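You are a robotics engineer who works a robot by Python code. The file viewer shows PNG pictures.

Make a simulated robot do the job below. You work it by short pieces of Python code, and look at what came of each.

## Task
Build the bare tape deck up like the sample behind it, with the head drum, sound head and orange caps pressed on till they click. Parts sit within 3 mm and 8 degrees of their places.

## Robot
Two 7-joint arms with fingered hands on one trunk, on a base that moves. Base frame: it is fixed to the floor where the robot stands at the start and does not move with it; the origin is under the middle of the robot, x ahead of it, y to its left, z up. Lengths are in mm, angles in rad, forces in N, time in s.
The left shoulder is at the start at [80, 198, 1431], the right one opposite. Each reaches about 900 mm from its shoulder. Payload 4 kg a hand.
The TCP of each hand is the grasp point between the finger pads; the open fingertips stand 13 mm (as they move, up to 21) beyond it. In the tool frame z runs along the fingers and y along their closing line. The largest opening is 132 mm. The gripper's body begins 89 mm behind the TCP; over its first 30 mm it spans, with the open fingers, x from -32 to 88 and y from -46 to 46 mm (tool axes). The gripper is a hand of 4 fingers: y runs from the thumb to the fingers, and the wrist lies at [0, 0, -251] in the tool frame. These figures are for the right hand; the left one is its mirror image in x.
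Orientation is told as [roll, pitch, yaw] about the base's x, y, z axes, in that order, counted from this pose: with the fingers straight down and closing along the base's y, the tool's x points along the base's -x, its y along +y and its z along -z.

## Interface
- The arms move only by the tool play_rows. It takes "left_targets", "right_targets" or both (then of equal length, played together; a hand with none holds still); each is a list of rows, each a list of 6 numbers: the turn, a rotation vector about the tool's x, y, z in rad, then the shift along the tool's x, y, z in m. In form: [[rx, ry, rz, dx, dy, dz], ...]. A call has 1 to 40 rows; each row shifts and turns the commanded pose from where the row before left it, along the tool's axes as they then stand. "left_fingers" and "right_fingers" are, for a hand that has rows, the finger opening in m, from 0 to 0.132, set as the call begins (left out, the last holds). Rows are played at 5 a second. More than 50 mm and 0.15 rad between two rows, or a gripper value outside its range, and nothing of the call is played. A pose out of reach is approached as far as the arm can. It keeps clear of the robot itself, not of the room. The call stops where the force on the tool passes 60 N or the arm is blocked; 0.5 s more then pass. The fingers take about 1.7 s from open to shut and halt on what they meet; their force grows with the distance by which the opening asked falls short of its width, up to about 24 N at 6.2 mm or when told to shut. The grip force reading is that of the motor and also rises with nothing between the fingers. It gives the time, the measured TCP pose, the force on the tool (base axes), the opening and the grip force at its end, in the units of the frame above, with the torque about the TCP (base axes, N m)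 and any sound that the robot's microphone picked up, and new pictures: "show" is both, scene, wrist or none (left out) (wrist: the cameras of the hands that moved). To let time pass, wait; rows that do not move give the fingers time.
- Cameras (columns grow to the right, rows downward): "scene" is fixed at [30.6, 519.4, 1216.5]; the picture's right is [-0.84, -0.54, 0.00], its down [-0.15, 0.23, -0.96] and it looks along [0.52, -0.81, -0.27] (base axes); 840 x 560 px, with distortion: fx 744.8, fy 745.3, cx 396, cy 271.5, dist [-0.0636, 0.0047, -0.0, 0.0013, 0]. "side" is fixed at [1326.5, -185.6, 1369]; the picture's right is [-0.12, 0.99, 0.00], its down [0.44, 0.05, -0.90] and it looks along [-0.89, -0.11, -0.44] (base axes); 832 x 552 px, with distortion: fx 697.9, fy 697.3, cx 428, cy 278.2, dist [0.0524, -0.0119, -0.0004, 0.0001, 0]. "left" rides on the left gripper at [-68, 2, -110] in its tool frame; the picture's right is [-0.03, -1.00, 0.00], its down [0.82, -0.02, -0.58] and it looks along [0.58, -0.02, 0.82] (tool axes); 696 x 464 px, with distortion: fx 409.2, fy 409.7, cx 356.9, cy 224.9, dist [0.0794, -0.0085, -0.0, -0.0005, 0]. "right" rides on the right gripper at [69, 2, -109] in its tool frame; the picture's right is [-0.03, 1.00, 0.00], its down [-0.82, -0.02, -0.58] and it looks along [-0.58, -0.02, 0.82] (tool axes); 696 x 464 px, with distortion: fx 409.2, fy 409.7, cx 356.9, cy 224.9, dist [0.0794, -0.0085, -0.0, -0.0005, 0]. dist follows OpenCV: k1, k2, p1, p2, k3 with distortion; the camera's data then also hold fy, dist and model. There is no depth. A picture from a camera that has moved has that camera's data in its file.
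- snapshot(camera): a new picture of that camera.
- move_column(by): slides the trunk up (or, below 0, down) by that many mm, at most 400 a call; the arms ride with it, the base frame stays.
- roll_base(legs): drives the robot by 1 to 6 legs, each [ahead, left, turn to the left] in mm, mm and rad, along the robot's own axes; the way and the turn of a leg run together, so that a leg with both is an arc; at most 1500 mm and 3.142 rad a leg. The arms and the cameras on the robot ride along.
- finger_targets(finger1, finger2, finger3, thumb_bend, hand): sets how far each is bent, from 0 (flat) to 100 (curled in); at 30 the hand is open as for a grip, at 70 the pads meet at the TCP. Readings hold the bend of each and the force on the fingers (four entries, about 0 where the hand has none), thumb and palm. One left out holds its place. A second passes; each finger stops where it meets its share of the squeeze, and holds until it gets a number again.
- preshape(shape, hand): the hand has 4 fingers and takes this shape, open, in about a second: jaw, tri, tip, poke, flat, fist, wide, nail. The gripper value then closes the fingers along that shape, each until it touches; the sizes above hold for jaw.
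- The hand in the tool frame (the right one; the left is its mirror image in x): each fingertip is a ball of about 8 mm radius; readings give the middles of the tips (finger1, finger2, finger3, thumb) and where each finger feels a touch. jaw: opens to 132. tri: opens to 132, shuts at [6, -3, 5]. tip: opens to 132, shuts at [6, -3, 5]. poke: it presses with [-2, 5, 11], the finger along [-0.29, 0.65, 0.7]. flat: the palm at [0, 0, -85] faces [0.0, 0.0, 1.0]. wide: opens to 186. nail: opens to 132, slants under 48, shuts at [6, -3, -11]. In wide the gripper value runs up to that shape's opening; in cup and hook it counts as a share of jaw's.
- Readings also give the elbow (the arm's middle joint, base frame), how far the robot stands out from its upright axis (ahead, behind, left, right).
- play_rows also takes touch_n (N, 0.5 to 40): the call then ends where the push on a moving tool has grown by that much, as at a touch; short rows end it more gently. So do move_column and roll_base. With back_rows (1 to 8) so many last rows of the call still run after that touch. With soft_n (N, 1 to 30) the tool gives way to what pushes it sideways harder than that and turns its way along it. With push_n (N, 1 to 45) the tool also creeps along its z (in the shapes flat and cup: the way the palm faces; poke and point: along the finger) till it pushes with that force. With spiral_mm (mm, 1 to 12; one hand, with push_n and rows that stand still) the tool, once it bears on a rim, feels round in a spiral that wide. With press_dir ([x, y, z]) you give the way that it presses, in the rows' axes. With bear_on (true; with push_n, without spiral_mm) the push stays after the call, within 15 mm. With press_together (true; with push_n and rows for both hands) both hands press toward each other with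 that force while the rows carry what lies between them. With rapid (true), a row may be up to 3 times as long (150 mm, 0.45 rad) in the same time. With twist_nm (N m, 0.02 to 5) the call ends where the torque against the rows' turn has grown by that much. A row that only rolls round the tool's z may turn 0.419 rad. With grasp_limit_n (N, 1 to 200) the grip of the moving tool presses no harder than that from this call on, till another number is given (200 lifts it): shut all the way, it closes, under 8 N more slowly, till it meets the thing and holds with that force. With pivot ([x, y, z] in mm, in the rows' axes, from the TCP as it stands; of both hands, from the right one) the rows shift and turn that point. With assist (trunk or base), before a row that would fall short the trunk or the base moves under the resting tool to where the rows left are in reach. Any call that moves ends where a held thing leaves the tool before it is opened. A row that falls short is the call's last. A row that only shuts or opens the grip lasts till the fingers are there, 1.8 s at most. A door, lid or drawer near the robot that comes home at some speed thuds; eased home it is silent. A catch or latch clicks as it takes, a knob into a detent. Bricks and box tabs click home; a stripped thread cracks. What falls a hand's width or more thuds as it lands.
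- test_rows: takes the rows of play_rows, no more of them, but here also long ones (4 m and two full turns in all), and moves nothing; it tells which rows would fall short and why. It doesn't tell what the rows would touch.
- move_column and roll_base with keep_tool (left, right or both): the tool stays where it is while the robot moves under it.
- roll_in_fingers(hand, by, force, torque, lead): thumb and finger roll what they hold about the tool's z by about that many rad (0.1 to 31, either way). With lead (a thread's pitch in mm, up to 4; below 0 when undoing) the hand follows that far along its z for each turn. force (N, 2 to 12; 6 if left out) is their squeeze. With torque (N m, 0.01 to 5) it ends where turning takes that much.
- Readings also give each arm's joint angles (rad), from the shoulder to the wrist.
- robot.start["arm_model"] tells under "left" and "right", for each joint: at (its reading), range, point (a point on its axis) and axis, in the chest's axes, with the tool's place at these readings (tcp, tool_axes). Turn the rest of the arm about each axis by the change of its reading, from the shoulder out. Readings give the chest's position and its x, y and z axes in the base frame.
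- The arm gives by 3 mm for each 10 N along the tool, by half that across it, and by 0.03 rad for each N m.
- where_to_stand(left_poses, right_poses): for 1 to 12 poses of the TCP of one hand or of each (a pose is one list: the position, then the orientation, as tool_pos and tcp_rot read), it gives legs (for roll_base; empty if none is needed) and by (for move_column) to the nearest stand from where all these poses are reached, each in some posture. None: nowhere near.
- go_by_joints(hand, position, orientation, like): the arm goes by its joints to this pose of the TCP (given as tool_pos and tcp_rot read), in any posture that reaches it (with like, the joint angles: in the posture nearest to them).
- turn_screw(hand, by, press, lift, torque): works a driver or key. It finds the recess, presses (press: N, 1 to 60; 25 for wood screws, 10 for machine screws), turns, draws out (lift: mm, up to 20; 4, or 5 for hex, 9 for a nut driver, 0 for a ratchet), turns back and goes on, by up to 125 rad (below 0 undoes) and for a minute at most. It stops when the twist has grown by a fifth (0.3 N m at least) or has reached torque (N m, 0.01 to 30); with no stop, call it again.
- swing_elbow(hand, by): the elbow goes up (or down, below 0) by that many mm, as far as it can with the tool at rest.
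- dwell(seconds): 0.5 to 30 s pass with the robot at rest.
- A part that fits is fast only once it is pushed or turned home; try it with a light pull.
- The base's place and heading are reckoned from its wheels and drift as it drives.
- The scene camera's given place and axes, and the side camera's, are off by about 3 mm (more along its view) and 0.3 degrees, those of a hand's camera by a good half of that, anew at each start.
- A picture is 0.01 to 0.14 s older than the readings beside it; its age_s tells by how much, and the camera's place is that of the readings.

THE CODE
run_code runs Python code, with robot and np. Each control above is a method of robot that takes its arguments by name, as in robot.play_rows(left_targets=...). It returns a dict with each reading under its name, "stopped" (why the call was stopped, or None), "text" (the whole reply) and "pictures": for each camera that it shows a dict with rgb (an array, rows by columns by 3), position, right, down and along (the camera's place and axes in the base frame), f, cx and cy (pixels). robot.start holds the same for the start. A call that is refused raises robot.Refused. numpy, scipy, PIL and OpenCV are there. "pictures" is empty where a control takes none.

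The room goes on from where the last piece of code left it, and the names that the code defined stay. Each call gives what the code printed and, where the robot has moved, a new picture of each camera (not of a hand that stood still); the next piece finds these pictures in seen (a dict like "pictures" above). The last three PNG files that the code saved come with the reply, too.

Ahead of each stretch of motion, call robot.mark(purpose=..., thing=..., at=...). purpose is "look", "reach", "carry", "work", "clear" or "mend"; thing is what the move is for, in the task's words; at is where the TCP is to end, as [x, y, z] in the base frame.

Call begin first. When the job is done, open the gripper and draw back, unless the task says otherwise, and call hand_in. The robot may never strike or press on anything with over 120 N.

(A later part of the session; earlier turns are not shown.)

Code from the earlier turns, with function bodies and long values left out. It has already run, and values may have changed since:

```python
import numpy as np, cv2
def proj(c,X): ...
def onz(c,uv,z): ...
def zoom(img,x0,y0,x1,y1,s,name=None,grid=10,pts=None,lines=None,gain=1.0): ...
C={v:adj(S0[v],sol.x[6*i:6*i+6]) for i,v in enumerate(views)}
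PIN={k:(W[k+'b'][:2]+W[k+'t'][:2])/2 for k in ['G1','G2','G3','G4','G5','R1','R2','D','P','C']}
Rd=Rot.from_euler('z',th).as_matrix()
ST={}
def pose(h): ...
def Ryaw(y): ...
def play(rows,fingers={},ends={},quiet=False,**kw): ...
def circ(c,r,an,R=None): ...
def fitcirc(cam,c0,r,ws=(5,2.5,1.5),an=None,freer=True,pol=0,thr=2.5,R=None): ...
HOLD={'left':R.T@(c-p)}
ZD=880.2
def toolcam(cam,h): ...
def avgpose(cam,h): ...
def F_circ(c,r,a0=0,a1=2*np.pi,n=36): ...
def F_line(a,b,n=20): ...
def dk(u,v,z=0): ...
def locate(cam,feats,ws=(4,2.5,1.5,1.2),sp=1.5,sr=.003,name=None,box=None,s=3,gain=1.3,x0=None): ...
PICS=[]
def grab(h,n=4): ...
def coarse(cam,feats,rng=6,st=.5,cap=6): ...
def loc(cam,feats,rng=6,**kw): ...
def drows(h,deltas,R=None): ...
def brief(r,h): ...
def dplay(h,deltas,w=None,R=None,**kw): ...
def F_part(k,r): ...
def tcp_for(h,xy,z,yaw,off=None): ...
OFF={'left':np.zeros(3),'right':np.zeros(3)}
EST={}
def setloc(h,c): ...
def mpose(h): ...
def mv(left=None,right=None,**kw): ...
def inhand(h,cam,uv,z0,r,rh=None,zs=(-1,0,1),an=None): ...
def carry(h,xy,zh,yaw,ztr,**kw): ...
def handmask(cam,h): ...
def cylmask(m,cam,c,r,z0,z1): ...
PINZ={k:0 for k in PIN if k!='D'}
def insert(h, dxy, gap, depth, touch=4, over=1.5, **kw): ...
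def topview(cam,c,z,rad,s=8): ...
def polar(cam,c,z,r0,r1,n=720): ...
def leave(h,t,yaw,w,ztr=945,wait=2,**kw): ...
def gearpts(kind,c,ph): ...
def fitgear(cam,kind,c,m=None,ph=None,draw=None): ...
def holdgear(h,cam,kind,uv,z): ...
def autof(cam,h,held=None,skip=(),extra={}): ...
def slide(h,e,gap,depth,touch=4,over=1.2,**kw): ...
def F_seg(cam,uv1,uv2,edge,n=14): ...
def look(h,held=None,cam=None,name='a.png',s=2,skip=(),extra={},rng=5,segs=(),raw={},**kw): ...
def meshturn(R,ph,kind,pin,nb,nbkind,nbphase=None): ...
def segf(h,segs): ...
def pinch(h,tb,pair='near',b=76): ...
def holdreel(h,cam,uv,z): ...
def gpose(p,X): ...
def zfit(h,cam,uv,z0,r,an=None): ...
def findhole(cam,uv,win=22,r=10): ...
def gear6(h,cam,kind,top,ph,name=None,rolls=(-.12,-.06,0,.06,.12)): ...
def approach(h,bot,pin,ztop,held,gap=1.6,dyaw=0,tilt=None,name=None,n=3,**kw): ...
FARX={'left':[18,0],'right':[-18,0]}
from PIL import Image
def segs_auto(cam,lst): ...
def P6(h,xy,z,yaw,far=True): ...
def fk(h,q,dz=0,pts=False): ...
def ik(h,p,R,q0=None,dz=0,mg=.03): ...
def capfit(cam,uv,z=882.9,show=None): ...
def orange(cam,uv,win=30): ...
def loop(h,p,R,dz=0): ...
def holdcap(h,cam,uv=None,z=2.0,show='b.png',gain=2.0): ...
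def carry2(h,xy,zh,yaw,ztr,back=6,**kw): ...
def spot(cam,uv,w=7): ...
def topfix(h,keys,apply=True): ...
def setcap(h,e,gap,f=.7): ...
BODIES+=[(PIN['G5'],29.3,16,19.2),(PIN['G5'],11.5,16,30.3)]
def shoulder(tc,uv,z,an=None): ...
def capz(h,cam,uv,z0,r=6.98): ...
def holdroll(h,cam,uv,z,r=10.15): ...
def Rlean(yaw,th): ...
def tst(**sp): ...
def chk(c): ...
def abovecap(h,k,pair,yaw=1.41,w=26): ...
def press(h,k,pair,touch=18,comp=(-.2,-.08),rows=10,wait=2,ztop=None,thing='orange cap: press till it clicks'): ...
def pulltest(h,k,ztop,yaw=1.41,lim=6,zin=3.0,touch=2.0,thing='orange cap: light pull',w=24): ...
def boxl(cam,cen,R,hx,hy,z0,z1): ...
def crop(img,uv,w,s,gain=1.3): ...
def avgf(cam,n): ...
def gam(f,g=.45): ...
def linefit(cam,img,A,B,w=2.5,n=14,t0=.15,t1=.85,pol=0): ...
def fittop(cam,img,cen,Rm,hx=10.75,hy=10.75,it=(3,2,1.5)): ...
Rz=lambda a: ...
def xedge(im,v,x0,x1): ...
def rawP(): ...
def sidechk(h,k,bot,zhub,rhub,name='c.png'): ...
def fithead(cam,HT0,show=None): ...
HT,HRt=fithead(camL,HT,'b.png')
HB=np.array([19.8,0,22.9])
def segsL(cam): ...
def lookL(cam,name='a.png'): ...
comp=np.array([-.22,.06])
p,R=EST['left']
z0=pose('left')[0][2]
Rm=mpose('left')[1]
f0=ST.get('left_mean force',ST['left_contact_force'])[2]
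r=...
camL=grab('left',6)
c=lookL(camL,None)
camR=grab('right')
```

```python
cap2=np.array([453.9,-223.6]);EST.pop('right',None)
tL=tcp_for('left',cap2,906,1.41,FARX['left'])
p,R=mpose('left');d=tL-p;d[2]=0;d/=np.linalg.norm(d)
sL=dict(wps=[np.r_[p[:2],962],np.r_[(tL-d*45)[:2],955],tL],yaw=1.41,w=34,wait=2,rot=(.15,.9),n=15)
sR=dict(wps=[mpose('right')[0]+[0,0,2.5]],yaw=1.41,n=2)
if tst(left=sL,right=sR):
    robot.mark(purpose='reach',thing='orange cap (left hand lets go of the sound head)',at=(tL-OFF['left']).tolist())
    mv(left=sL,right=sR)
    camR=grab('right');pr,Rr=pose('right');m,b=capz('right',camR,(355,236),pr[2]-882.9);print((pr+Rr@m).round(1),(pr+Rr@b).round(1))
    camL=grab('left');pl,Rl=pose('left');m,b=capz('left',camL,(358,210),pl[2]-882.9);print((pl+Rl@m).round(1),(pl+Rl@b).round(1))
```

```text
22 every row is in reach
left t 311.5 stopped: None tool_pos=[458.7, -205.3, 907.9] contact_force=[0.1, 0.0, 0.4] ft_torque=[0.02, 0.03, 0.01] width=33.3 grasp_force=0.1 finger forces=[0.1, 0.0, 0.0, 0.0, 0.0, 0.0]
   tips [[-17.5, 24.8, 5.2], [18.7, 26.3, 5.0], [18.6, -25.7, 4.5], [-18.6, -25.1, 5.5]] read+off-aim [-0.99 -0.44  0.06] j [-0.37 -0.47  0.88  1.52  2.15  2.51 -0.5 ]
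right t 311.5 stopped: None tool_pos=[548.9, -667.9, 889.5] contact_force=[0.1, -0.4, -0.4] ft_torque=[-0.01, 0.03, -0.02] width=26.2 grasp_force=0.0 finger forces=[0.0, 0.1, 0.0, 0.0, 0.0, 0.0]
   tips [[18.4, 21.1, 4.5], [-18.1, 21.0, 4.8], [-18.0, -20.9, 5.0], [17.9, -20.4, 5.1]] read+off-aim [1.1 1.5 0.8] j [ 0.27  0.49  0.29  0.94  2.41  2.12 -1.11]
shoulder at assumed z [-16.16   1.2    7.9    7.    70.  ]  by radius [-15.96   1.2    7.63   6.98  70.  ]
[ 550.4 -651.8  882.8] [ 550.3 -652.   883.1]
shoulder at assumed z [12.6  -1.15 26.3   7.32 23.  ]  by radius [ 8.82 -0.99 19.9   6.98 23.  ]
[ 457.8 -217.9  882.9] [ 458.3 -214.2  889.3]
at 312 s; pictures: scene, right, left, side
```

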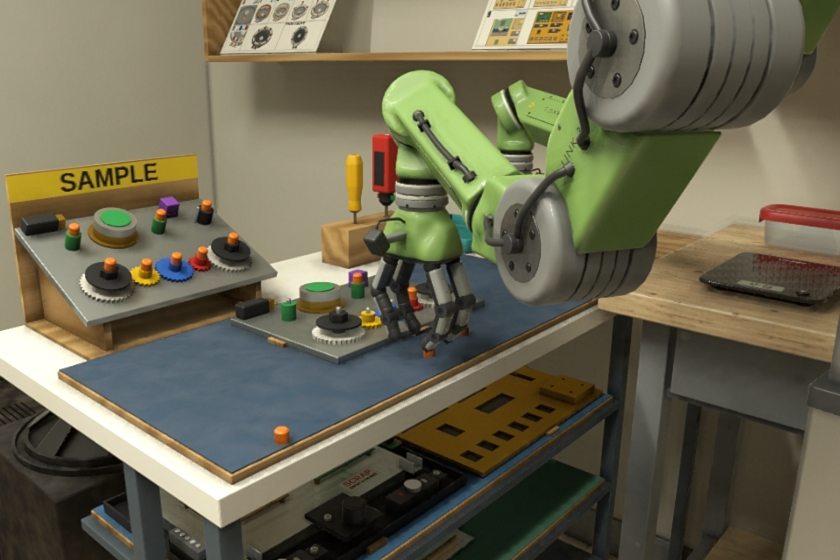

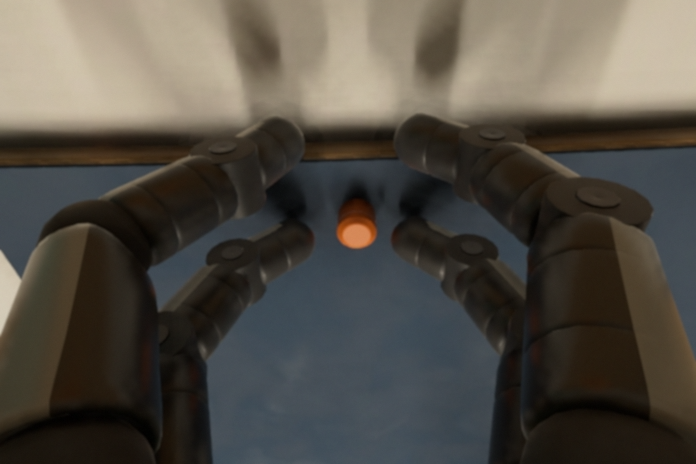

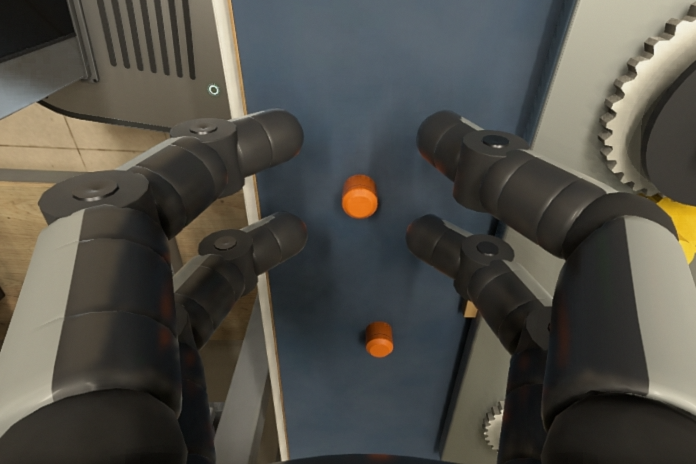

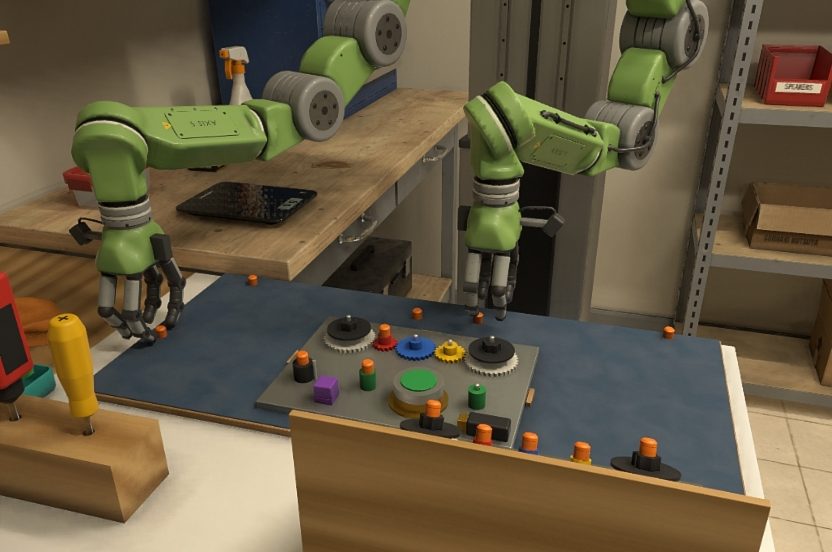

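```python
def capz2(h,cam,uv,z0,r=6.98,show=None,gain=1.3):
    tc=toolcam(cam,h);a0=0 if h=='left' else np.pi;an=a0+np.linspace(-2.0,2.0,50)
    o=np.array([[*(x:=fitcirc(tc,onz(tc,uv,z0+dz)+[0,0,1.3],6.9,ws=(3,2,1.5,1.2),an=an))[0],x[1],x[2]] for dz in(-1.,1.)])
    m=o.mean(0);t=(r-o[0,3])/(o[1,3]-o[0,3]);b=o[0]+t*(o[1]-o[0]);print('shoulder',m.round(2),'by radius',b.round(2))
    if show:
        u,v=np.round(uv).astype(int);A=np.linspace(0,6.29,50)
        zoom(cam['rgb'],u-40,v-45,u+40,v+30,10,show,gain=gain,lines=[proj(tc,circ(m[:3],m[3],A)),proj(tc,circ(m[:3]+[0,0,11.3],6.9,A))])
    return m[:3]-[0,0,1.3],b[:3]-[0,0,1.3]
m,b=capz2('left',camL,(360,203),pl[2]-883.5,show='a.png');print((pl+Rl@m).round(1),(pl+Rl@b).round(1))
c=look('left',held=[(8,0,13)],cam=camL,name='b.png')
```

```text
shoulder [17.5  -1.01 25.7   6.98 50.  ] by radius [17.53 -1.01 25.74  6.98 50.  ]
[ 456.9 -222.8  883.5] [ 456.9 -222.8  883.5]
coarse [ 0.5 -4.   0. ]
locate [ 1.   -0.16  0.47] [ 0.05 -0.25 -0.2 ] {'eN': '12/12'}
left TCP in map [ 457.16 -207.07  906.32] rpy mrad [   4.   -0. 1416.] map-read [-1.54 -1.77 -1.58]
at 312 s; pictures: a.png, b.png
```

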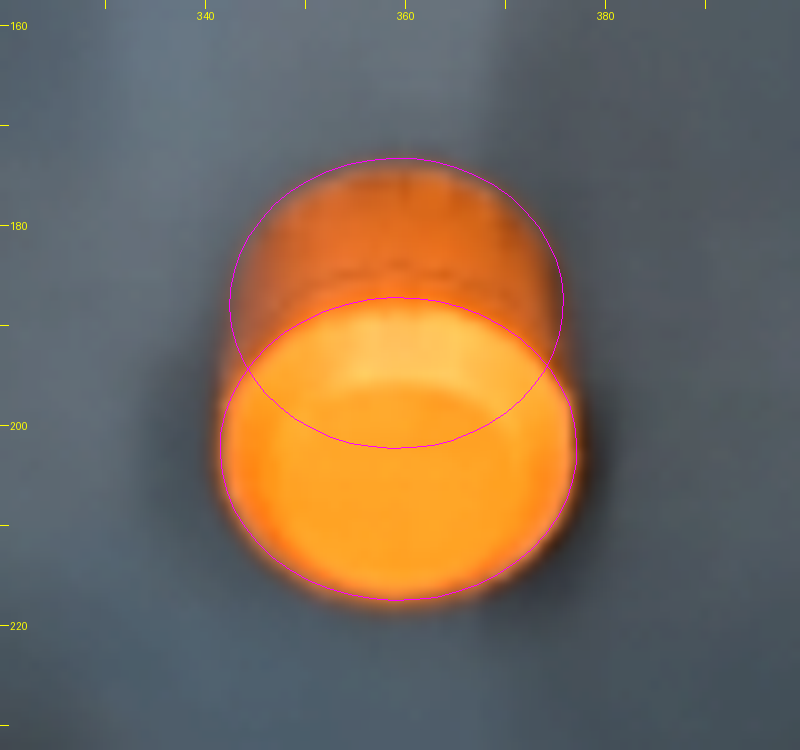

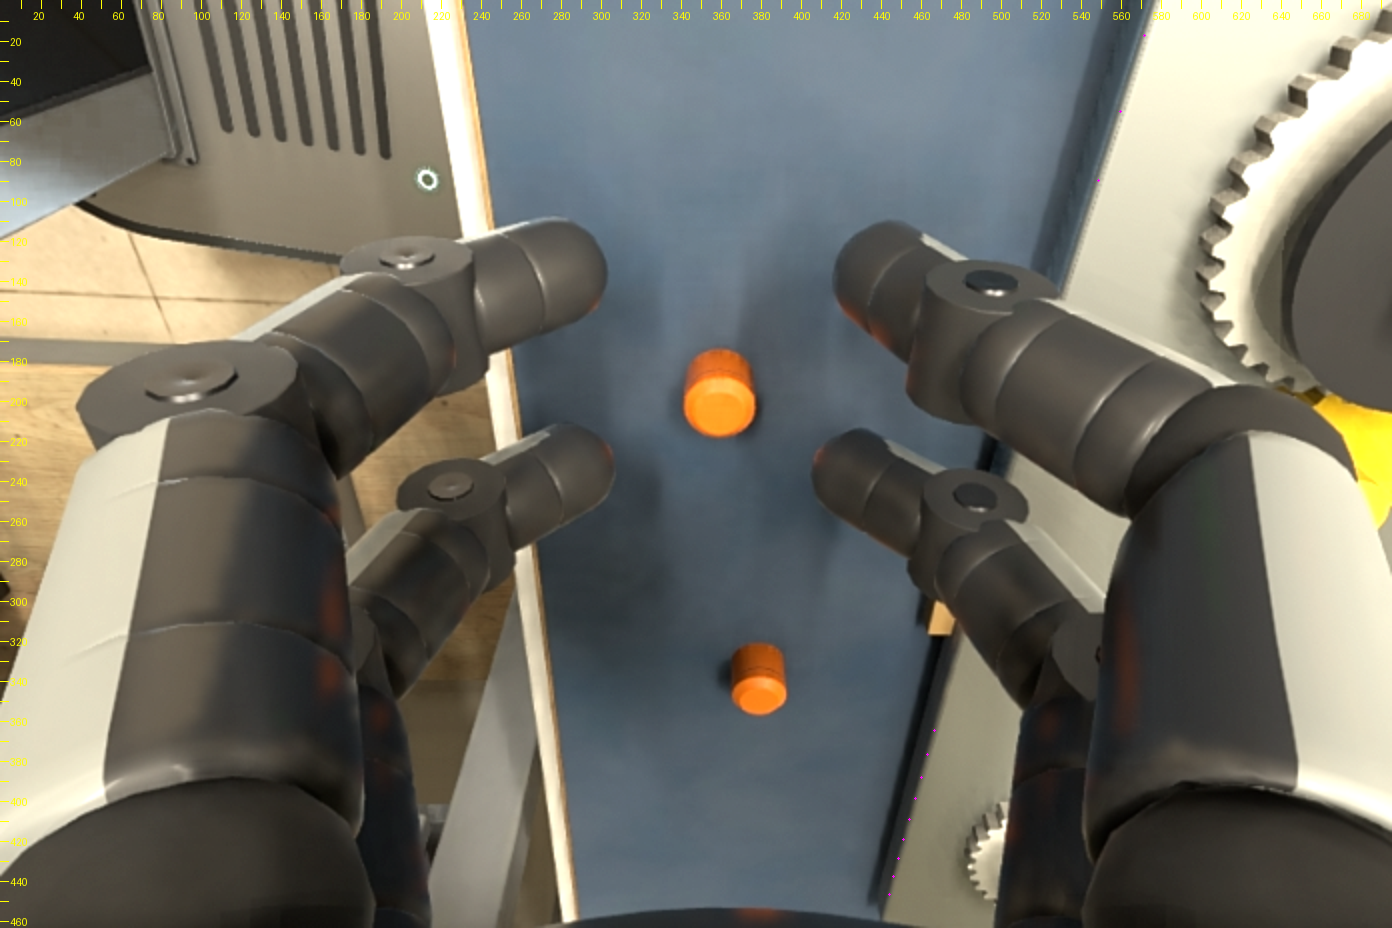

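```python
OFF['left']=np.array([-2.3,-.5,-.6]);EST.pop('left',None);EST.pop('right',None)
pl,Rl=mpose('left');pr,Rr=mpose('right')
tl_=pl+Rl@[-.8,-1.3,20.7];tr_=pr+Rr@[1.5,1.1,2.8]
robot.mark(purpose='reach',thing='fingers down around two orange caps',at=(tl_-OFF['left']).tolist())
r=mv(left=dict(wps=[tl_],yaw=1.41,n=5,w=26),right=dict(wps=[tr_],yaw=1.41,n=3,wait=2),touch_n=4)
camR=grab('right');m,b=capz('right',camR,(353,242),3.5)
camL=grab('left');m,b=capz2('left',camL,(356,240),3.5,show='a.png')
```

```text
left t 313.0 stopped: None tool_pos=[459.3, -205.8, 887.7] contact_force=[-0.6, 0.2, -0.5] ft_torque=[-0.05, -0.01, 0.01] width=25.3 grasp_force=0.0 finger forces=[0.0, 0.0, 0.1, 0.1, 0.1, 0.0]
   tips [[-17.9, 20.3, 4.7], [18.5, 20.8, 4.6], [18.5, -20.6, 4.7], [-18.4, -20.1, 4.8]] read+off-aim [-0.74 -1.08  0.5 ] j [-0.36 -0.44  0.8   1.52  2.22  2.42 -0.44]
right t 313.0 stopped: None tool_pos=[547.0, -670.5, 887.0] contact_force=[-0.3, -0.7, -0.7] ft_torque=[0.01, -0.04, 0.0] width=26.2 grasp_force=0.0 finger forces=[0.0, 0.0, 0.0, 0.0, 0.0, 0.0]
   tips [[18.4, 21.1, 4.5], [-18.1, 21.0, 4.8], [-18.0, -20.9, 5.0], [17.9, -20.4, 5.1]] read+off-aim [-0.57 -1.29  0.29] j [ 0.27  0.49  0.28  0.93  2.42  2.11 -1.12]
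shoulder at assumed z [-18.1    0.18   4.8    6.98  72.  ]  by radius [-18.05   0.19   4.74   6.98  72.  ]
shoulder [18.46 -0.28  4.8   6.97 48.  ] by radius [18.61 -0.29  5.    6.98 48.  ]
at 313 s; pictures: scene, left, side, a.png
```

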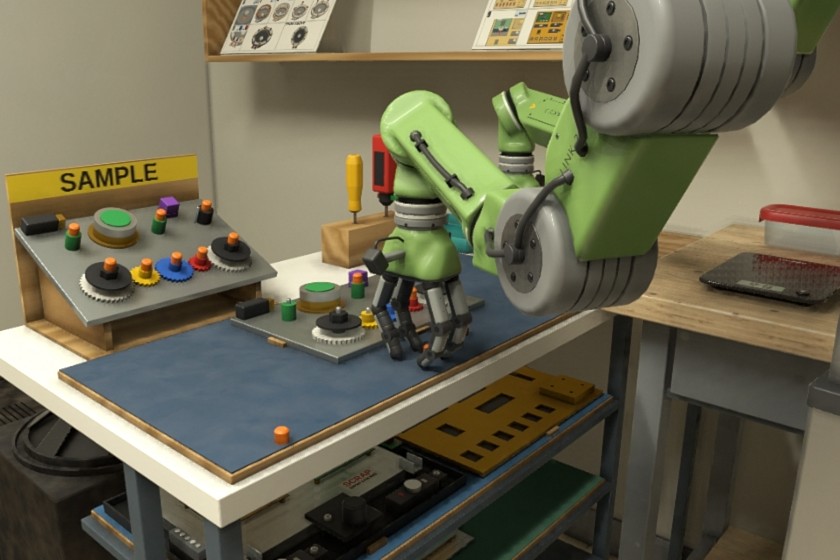

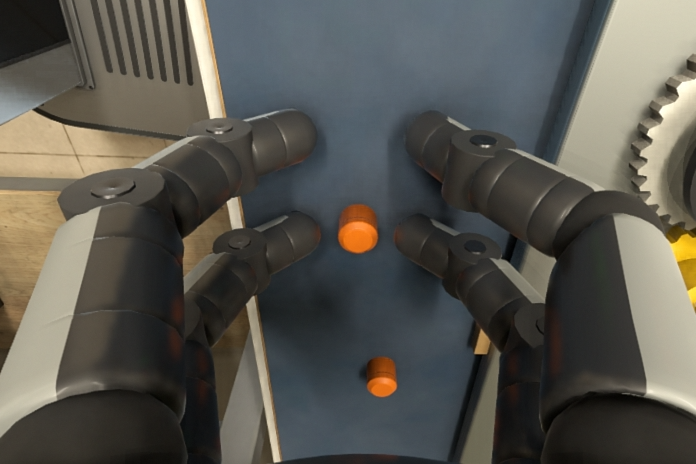

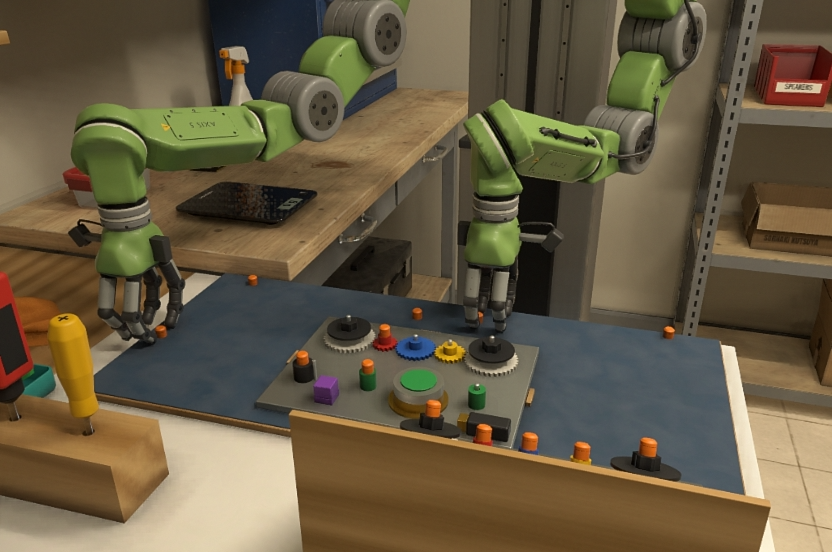

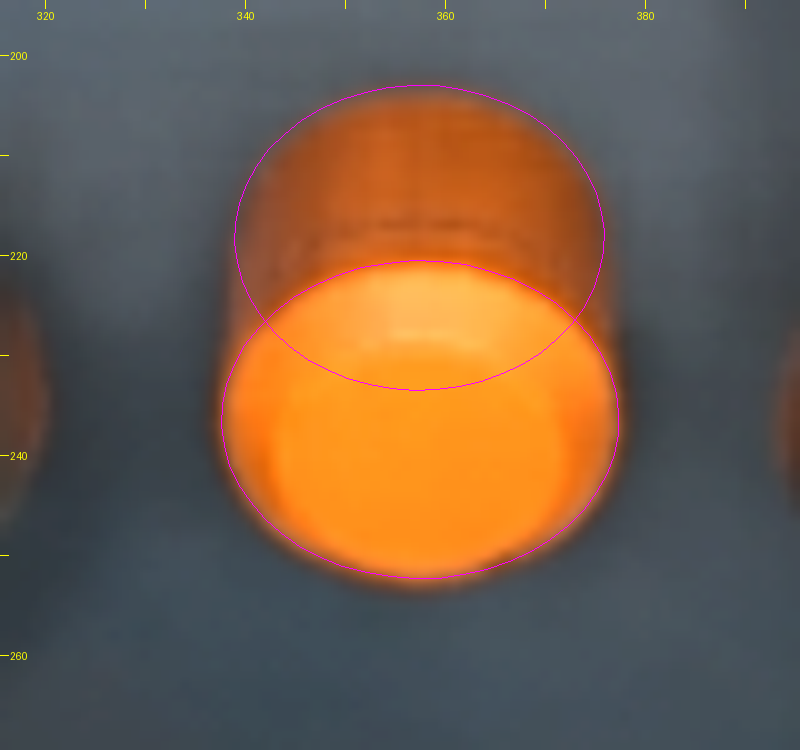

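```python
z0=pose('left')[0][2]
r=dplay('left',[[0,0,-.5]]*6+[[0,0,.6]],R=Ryaw(1.41),touch_n=1.5,back_rows=1);EST.pop('left',None);print('down',z0-pose('left')[0][2],ST.get('left_touch'))
camL=grab('left');m,b=capz2('left',camL,(356,242),3.0)
```

```text
t 314.8 stopped: None tool_pos=[459.3, -206.3, 888.1] contact_force=[-0.4, 0.2, -0.8] ft_torque=[0.02, 0.01, 0.01] width=25.6 grasp_force=0.1 finger forces=[0.0, 0.0, 0.1, 0.1, 0.0, 0.0]
  >> a touch in row 4; it went on from row 7 
down -0.39999999999997726 [None, [18.2, 10.9, 4.3], [17.4, -11.0, 3.1], None]
shoulder [17.69 -0.32  4.3   6.93 50.  ] by radius [18.27 -0.34  5.06  6.98 50.  ]
at 315 s; pictures: scene, side
```

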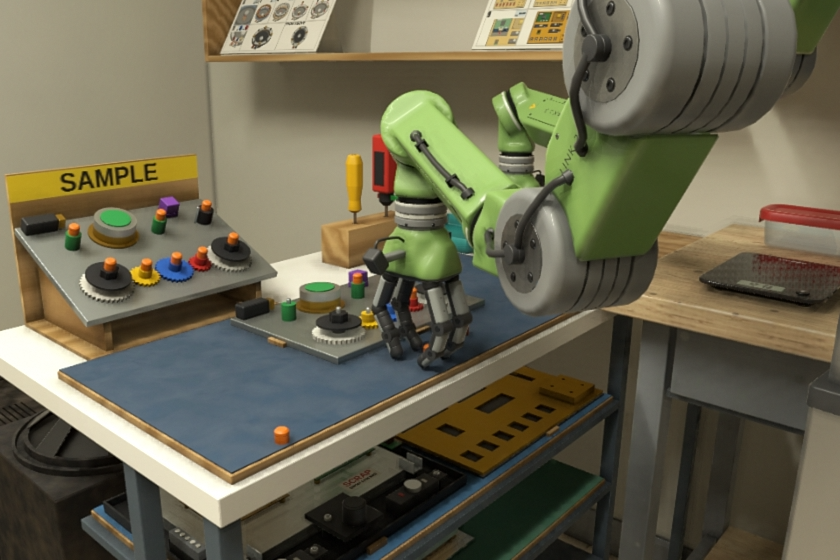

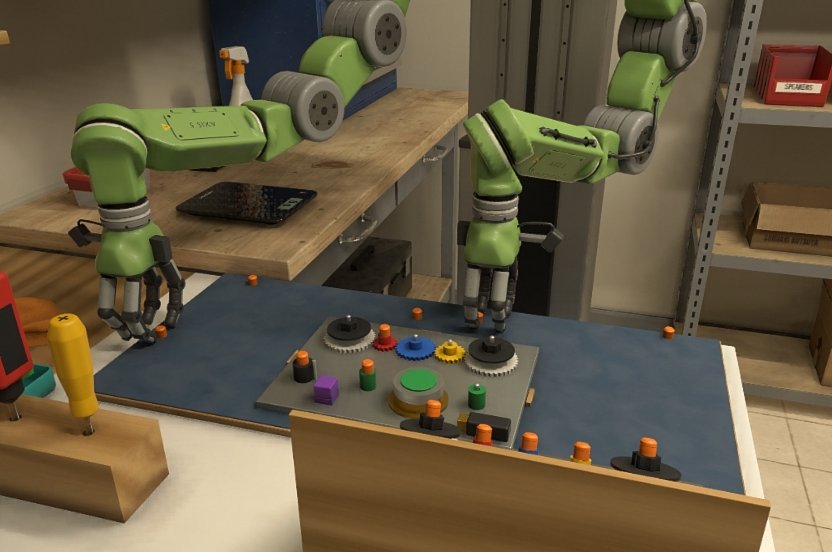

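```python
robot.mark(purpose='reach',thing='grip two orange caps',at=pose('left')[0].tolist())
r=play({'right':[[0.]*6],'left':[[0.]*6]},{'right':0,'left':0},quiet=True,grasp_limit_n=9)
for h in('left','right'):brief(r,h);print(ST[h+'_fingertips'])
camR=grab('right');botR=holdcap('right',camR,uv=orange(camR,(353,243)),z=3.4)
camL=grab('left');m,b=capz2('left',camL,(357,240),3.7,show='a.png')
```

```text
t 316.3 stopped: None tool_pos=[459.3, -206.1, 888.1] contact_force=[0.0, 0.2, 0.1] ft_torque=[0.01, 0.0, 0.01] width=1.8 grasp_force=8.8 finger forces=[0.0, 8.5, 8.5, 0.1, 0.0, 0.1]
  >> left_mean force [0.09, -0.06, 0.17]
  >> left_touch [None, [18.4, 6.8, 6.0], [19.2, -6.8, 5.8], None]
[[-17.6, 4.4, 4.0], [18.0, 11.8, 6.3], [18.1, -12.7, 6.1], [-19.7, -5.5, 4.1]]
t 316.3 stopped: None tool_pos=[547.0, -670.3, 887.1] contact_force=[0.3, 0.6, 0.2] ft_torque=[-0.03, 0.0, 0.0] width=2.5 grasp_force=9.2 finger forces=[0.0, 5.3, 5.3, 0.0, 0.1, 0.1]
  >> right_mean force [-0.06, -0.39, 0.25]
  >> right_touch [None, [-18.5, 6.8, 5.1], [-17.3, -7.1, 5.0], None]
[[17.3, 5.8, 4.3], [-18.1, 13.2, 4.6], [-17.7, -12.1, 5.2], [17.4, -5.0, 4.0]]
top [-18.19   0.01   3.4 ] 4.99 44 base [-17.74   0.01  15.95] 29 lean deg [ 2. -0.]
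shoulder [18.81 -0.1   5.    6.35 24.5 ] by radius [27.39 -0.34 16.36  6.98 18.82]
at 316 s; pictures: scene, right, left, side, b.png, a.png
```

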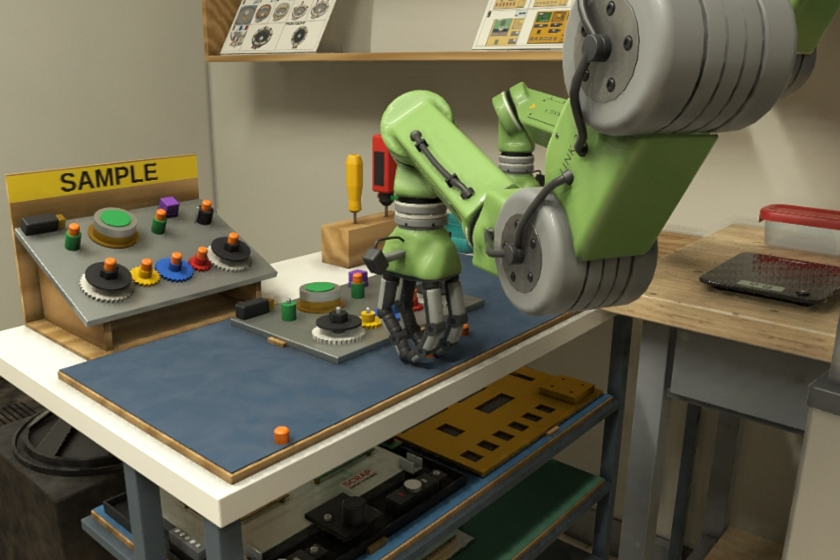

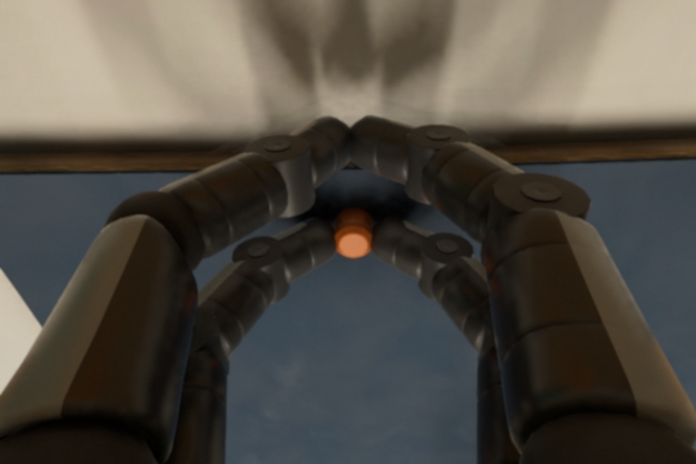

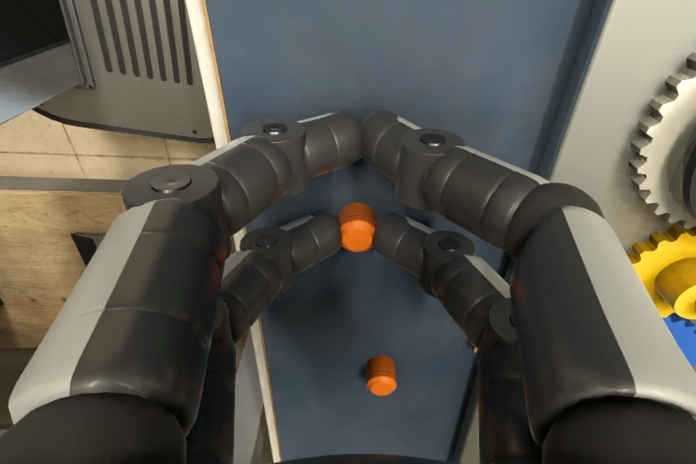

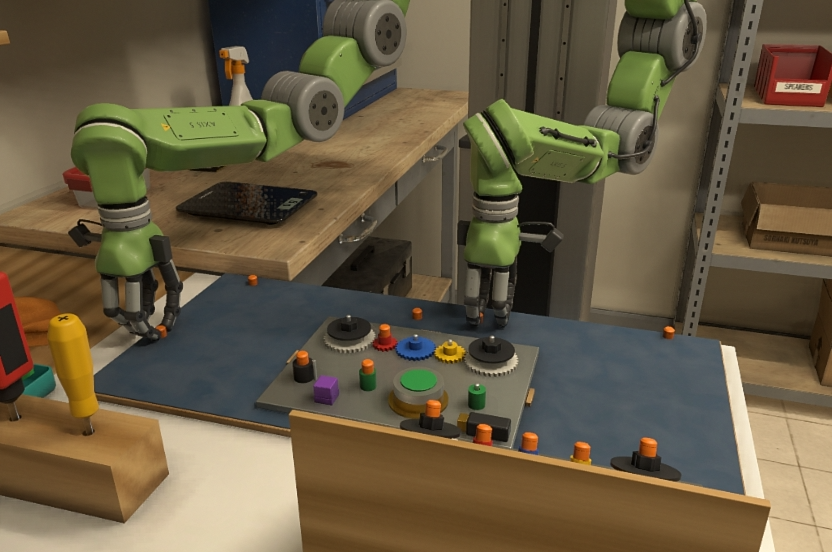

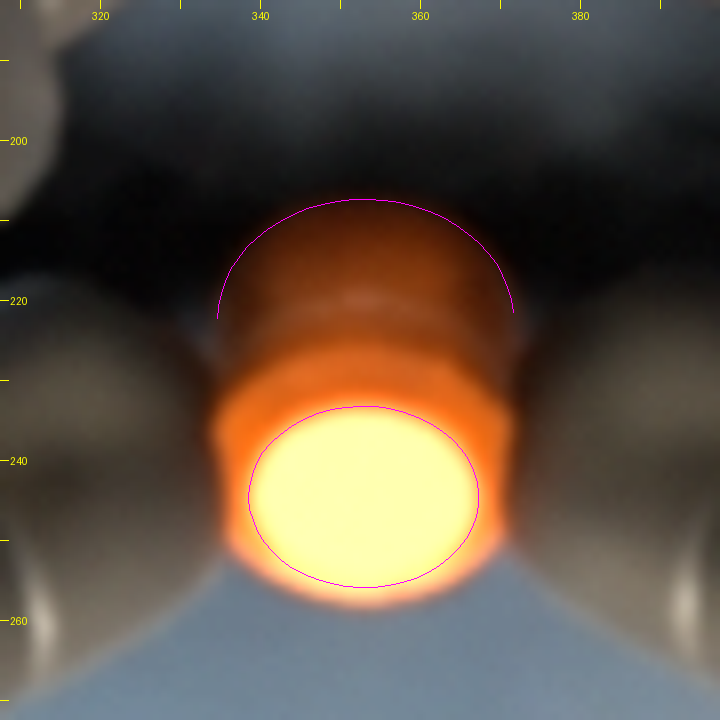

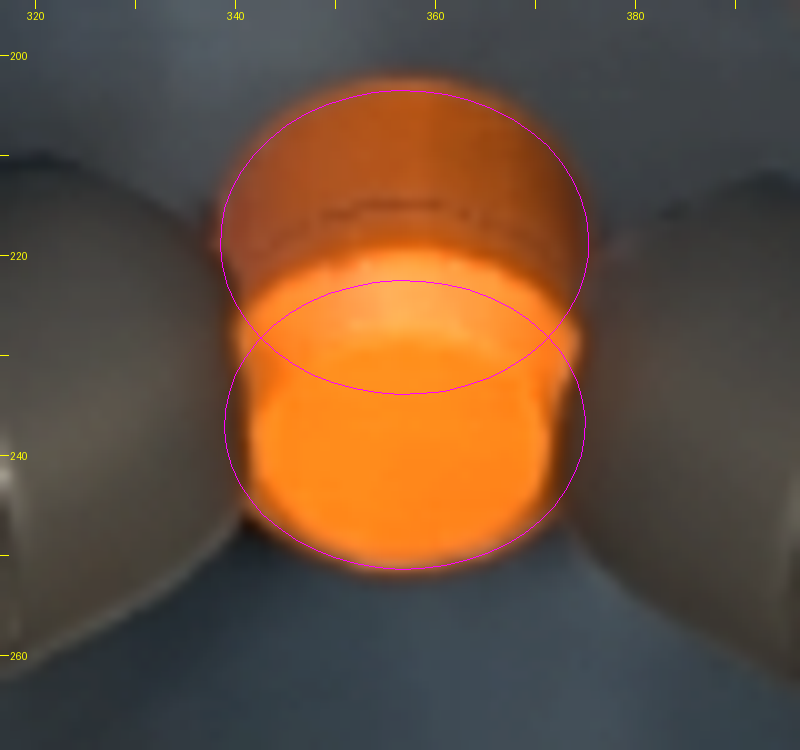

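```python
def holdcapL(cam,c0=(18.2,-.2,5.0),show='a.png',h='left',rb=6.6):
    tc=toolcam(cam,h);a0=0 if h=='left' else np.pi
    a=fitcirc(tc,np.array(c0),6.98,ws=(3,1.5,1.2),an=a0+np.r_[np.linspace(-.7,.7,20),np.pi+np.linspace(-.85,.85,20)],freer=False,thr=1.5)
    b=fitcirc(tc,a[0]+[0,0,11.3],rb,ws=(3,2,1.5),an=a0+np.pi+np.linspace(-1.25,1.25,30),freer=False,thr=.7)
    print('shoulder',a[0].round(2),a[2],'base',b[0].round(2),b[2],'lean deg',np.degrees((b[0]-a[0])[:2]/11.3).round(1))
    if show:
        u,v=proj(tc,a[0])[0].round().astype(int);A=np.linspace(0,6.29,50)
        zoom(cam['rgb'],u-45,v-60,u+45,v+25,8,show,gain=1.3,lines=[proj(tc,circ(a[0],6.98,A)),proj(tc,circ(b[0],rb,a0+np.pi+np.linspace(-1.5,1.5,30)))])
    HOLD[h]=a[0]-[0,0,1.3];return b[0]
print('standing:',end=' ');holdcapL(PICS[-3][2] if PICS[-3][0]=='left' else PICS[-4][2],show=None)
botL=holdcapL(camL)
print('motor',[ (Rd.T@(onz(C['side'],uv,ZD+18)-np.r_[PIN['R1'],ZD])).round() for uv in((470,413),(509,416),(506,427),(466,424))])
EST.pop('left',None);EST.pop('right',None)
sR,tR=carry2('right',PIN['G5'],ZD+37.3+5.5+15.9,1.41,950)
sL,tL=carry2('left',PIN['R1'],ZD+29.3+5.5+16.3,1.41,950)
if tst(left=sL,right=sR):
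    robot.mark(purpose='carry',thing='orange caps to the reel pin (right hand) and the guide roller pin (left hand)',at=(tR-OFF['right']).tolist())
    mv(left=sL,right=sR)
```

```text
standing: shoulder [18.29 -0.31  5.  ] 40 base [18.03 -0.34 16.3 ] 30 lean deg [-1.3 -0.2]
shoulder [18.21 -0.04  5.  ] 38 base [17.97 -0.06 16.3 ] 30 lean deg [-1.2 -0.1]
motor [array([40.,  2., 18.]), array([33., 43., 18.]), array([53., 44., 18.]), array([60.,  2., 18.])]
11 every row is in reach
left t 319.7 stopped: None tool_pos=[673.5, -192.2, 931.6] contact_force=[0.0, 0.2, 0.2] ft_torque=[-0.01, -0.03, 0.01] width=2.2 grasp_force=8.9 finger forces=[0.0, 9.8, 9.7, 0.1, 0.0, 0.0]
  >> left_touch [None, [17.6, 6.9, 5.1], [18.7, -6.8, 5.1], None]
   tips [[-17.6, 4.4, 4.0], [18.4, 12.2, 5.1], [17.4, -12.1, 5.4], [-19.7, -5.5, 4.1]] read+off-aim [ 1.51  1.37 -0.3 ] j [-0.09  0.25  0.67  0.91  2.31  2.29 -0.63]
right t 319.7 stopped: None tool_pos=[542.2, -405.2, 937.7] contact_force=[0.5, 0.2, -0.2] ft_torque=[-0.01, 0.0, 0.0] width=2.8 grasp_force=9.1 finger forces=[0.0, 8.0, 8.1, 0.0, 0.0, 0.0]
  >> right_touch [None, [-18.0, 6.8, 5.1], [-18.0, -7.1, 4.7], None]
   tips [[18.6, 5.8, 3.8], [-17.8, 11.9, 5.0], [-17.7, -12.1, 5.2], [17.4, -5.0, 4.0]] read+off-aim [-1.03  0.8  -1.85] j [-0.25  0.12  0.56  1.31  2.07  2.6  -0.94]
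at 320 s; pictures: scene, right, left, side, a.png
```

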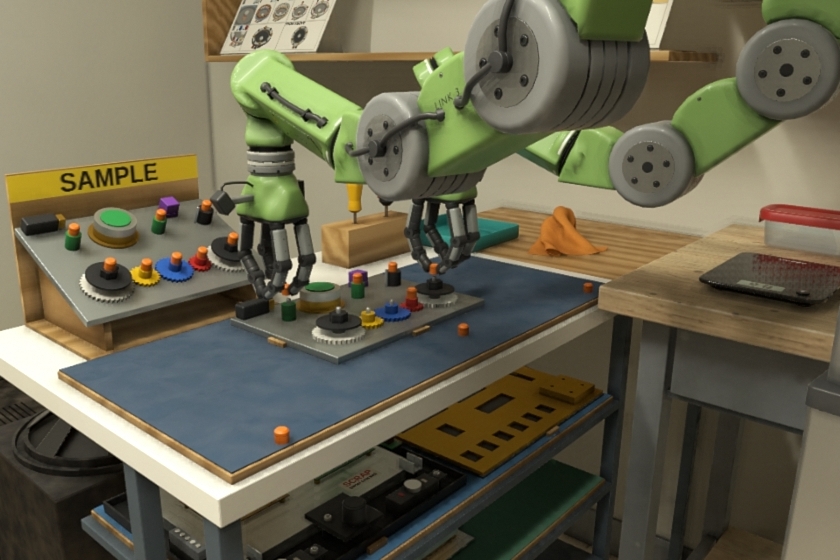

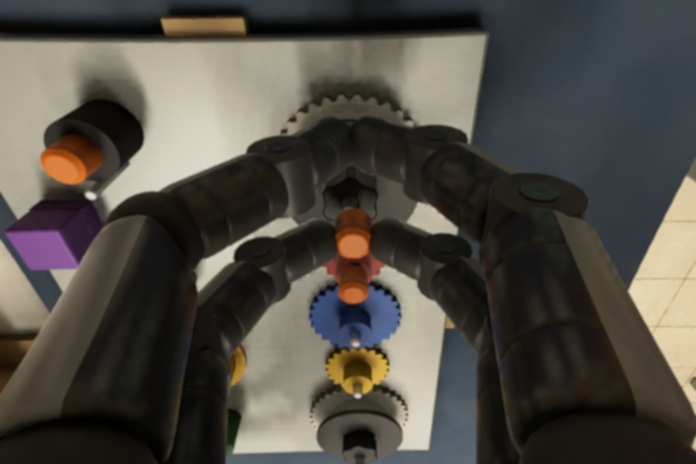

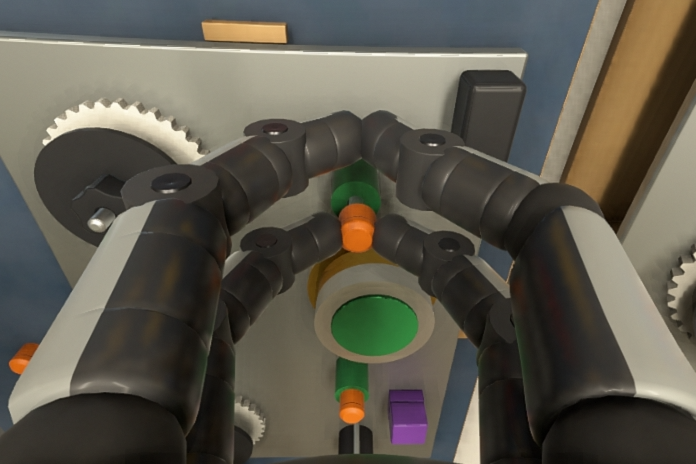

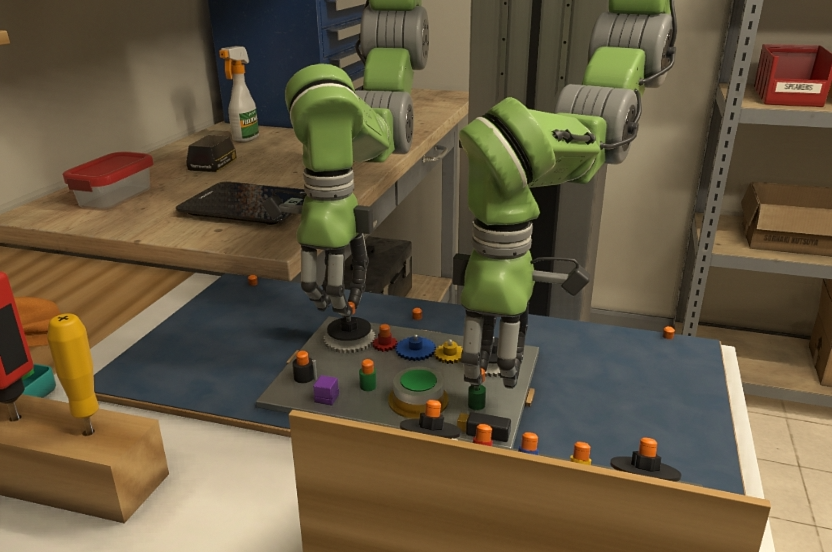

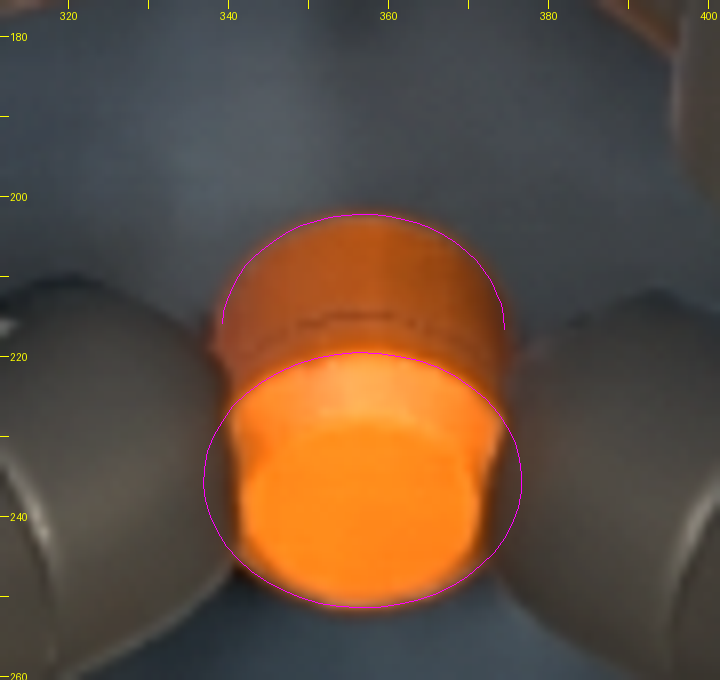

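```python
camR=grab('right');camL=grab('left')
botR=holdcap('right',camR,uv=orange(camR,(353,240),14),z=3.4,show=None)
botL=holdcapL(camL,show=None)+[.25,0,0]
cR=look('right',held=[(8,0,13)],cam=camR,name='a.png');topfix('right',['G3','G2'],apply=False)
p,R=EST['right'];b=p+R@botR;print('R e',PIN['G5']-b[:2],'gap',b[2]-ZD-37.3)
rawL=lambda:{'capR2':F_circ(np.r_[PIN['R2'],ZD+33.7],6.95,-1.73-1.4,-1.73+1.4,10),'R1a':F_circ(np.r_[PIN['R1'],ZD+22.2],10.1,-.16-.3,-.16+.9,8),'R1b':F_circ(np.r_[PIN['R1'],ZD+22.2],10.1,2.98-.9,2.98+.3,8)}
cL=look('left',held=[(8,0,13)],cam=camL,name='b.png',raw=rawL());topfix('left',['G1'],apply=False)
p,R=EST['left'];b=p+R@botL;print('L e',PIN['R1']-b[:2],'gap',b[2]-ZD-29.3)
an=np.linspace(0,6.29,40)
i1=zoom(gam(avgf('right',10),.7),318,170,388,240,9,gain=1.6,lines=[proj(cR,circ(np.r_[PIN['G5'],ZD+z],r_,an)) for z,r_ in((30.3,2.75),(37.3,1.5),(30.3,11.5))])
i2=zoom(gam(avgf('left',10),.7),320,160,390,230,9,gain=1.2,lines=[proj(cL,circ(np.r_[PIN['R1'],ZD+z],r_,an)) for z,r_ in((22.3,2.75),(29.3,1.5),(22.3,10.1))])
Image.fromarray(np.hstack([np.array(i1),np.array(i2)])).save('c.png')
```

```text
top [-18.83  -0.11   3.4 ] 5.22 43 base [-18.23  -0.01  15.95] 25 lean deg [2.7 0.5]
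shoulder [18.46 -0.05  5.  ] 35 base [18.14 -0.06 16.3 ] 27 lean deg [-1.6 -0. ]
coarse [-1.   0.5  0. ]
locate [-1.36  0.46  0.08] [ 1.09  1.32 -1.55] {'G2': '2/8', 'G3': '1/8', 'C': '13/16', 'eR': '24/25', 'eN': '12/16'}
right TCP in map [ 538.34 -405.92  936.99] rpy mrad [   1.    3. 1413.] map-read [-3.86 -0.72 -0.71]
tops {'G3': [-0.53, -0.88], 'G2': [-0.87, -1.45]}
R e [ 1.79 -1.67] gap 3.4912667515865934
coarse [-0.5  0.   0. ]
locate [0.19 0.05 0.53] [ 0.27  0.51 -2.95] {'C': '25/25', 'eF': '12/13', 'eL': '26/26', 'capR2': '4/10', 'R1a': '5/8', 'R1b': '6/8'}
left TCP in map [ 670.45 -192.81  930.97] rpy mrad [  -5.    2. 1404.] map-read [-3.05 -0.61 -0.63]
tops {'G1': [2.33, 1.69]}
L e [-0.72 -1.06] gap 5.198034591414352
at 320 s; pictures: a.png, b.png, c.png
```

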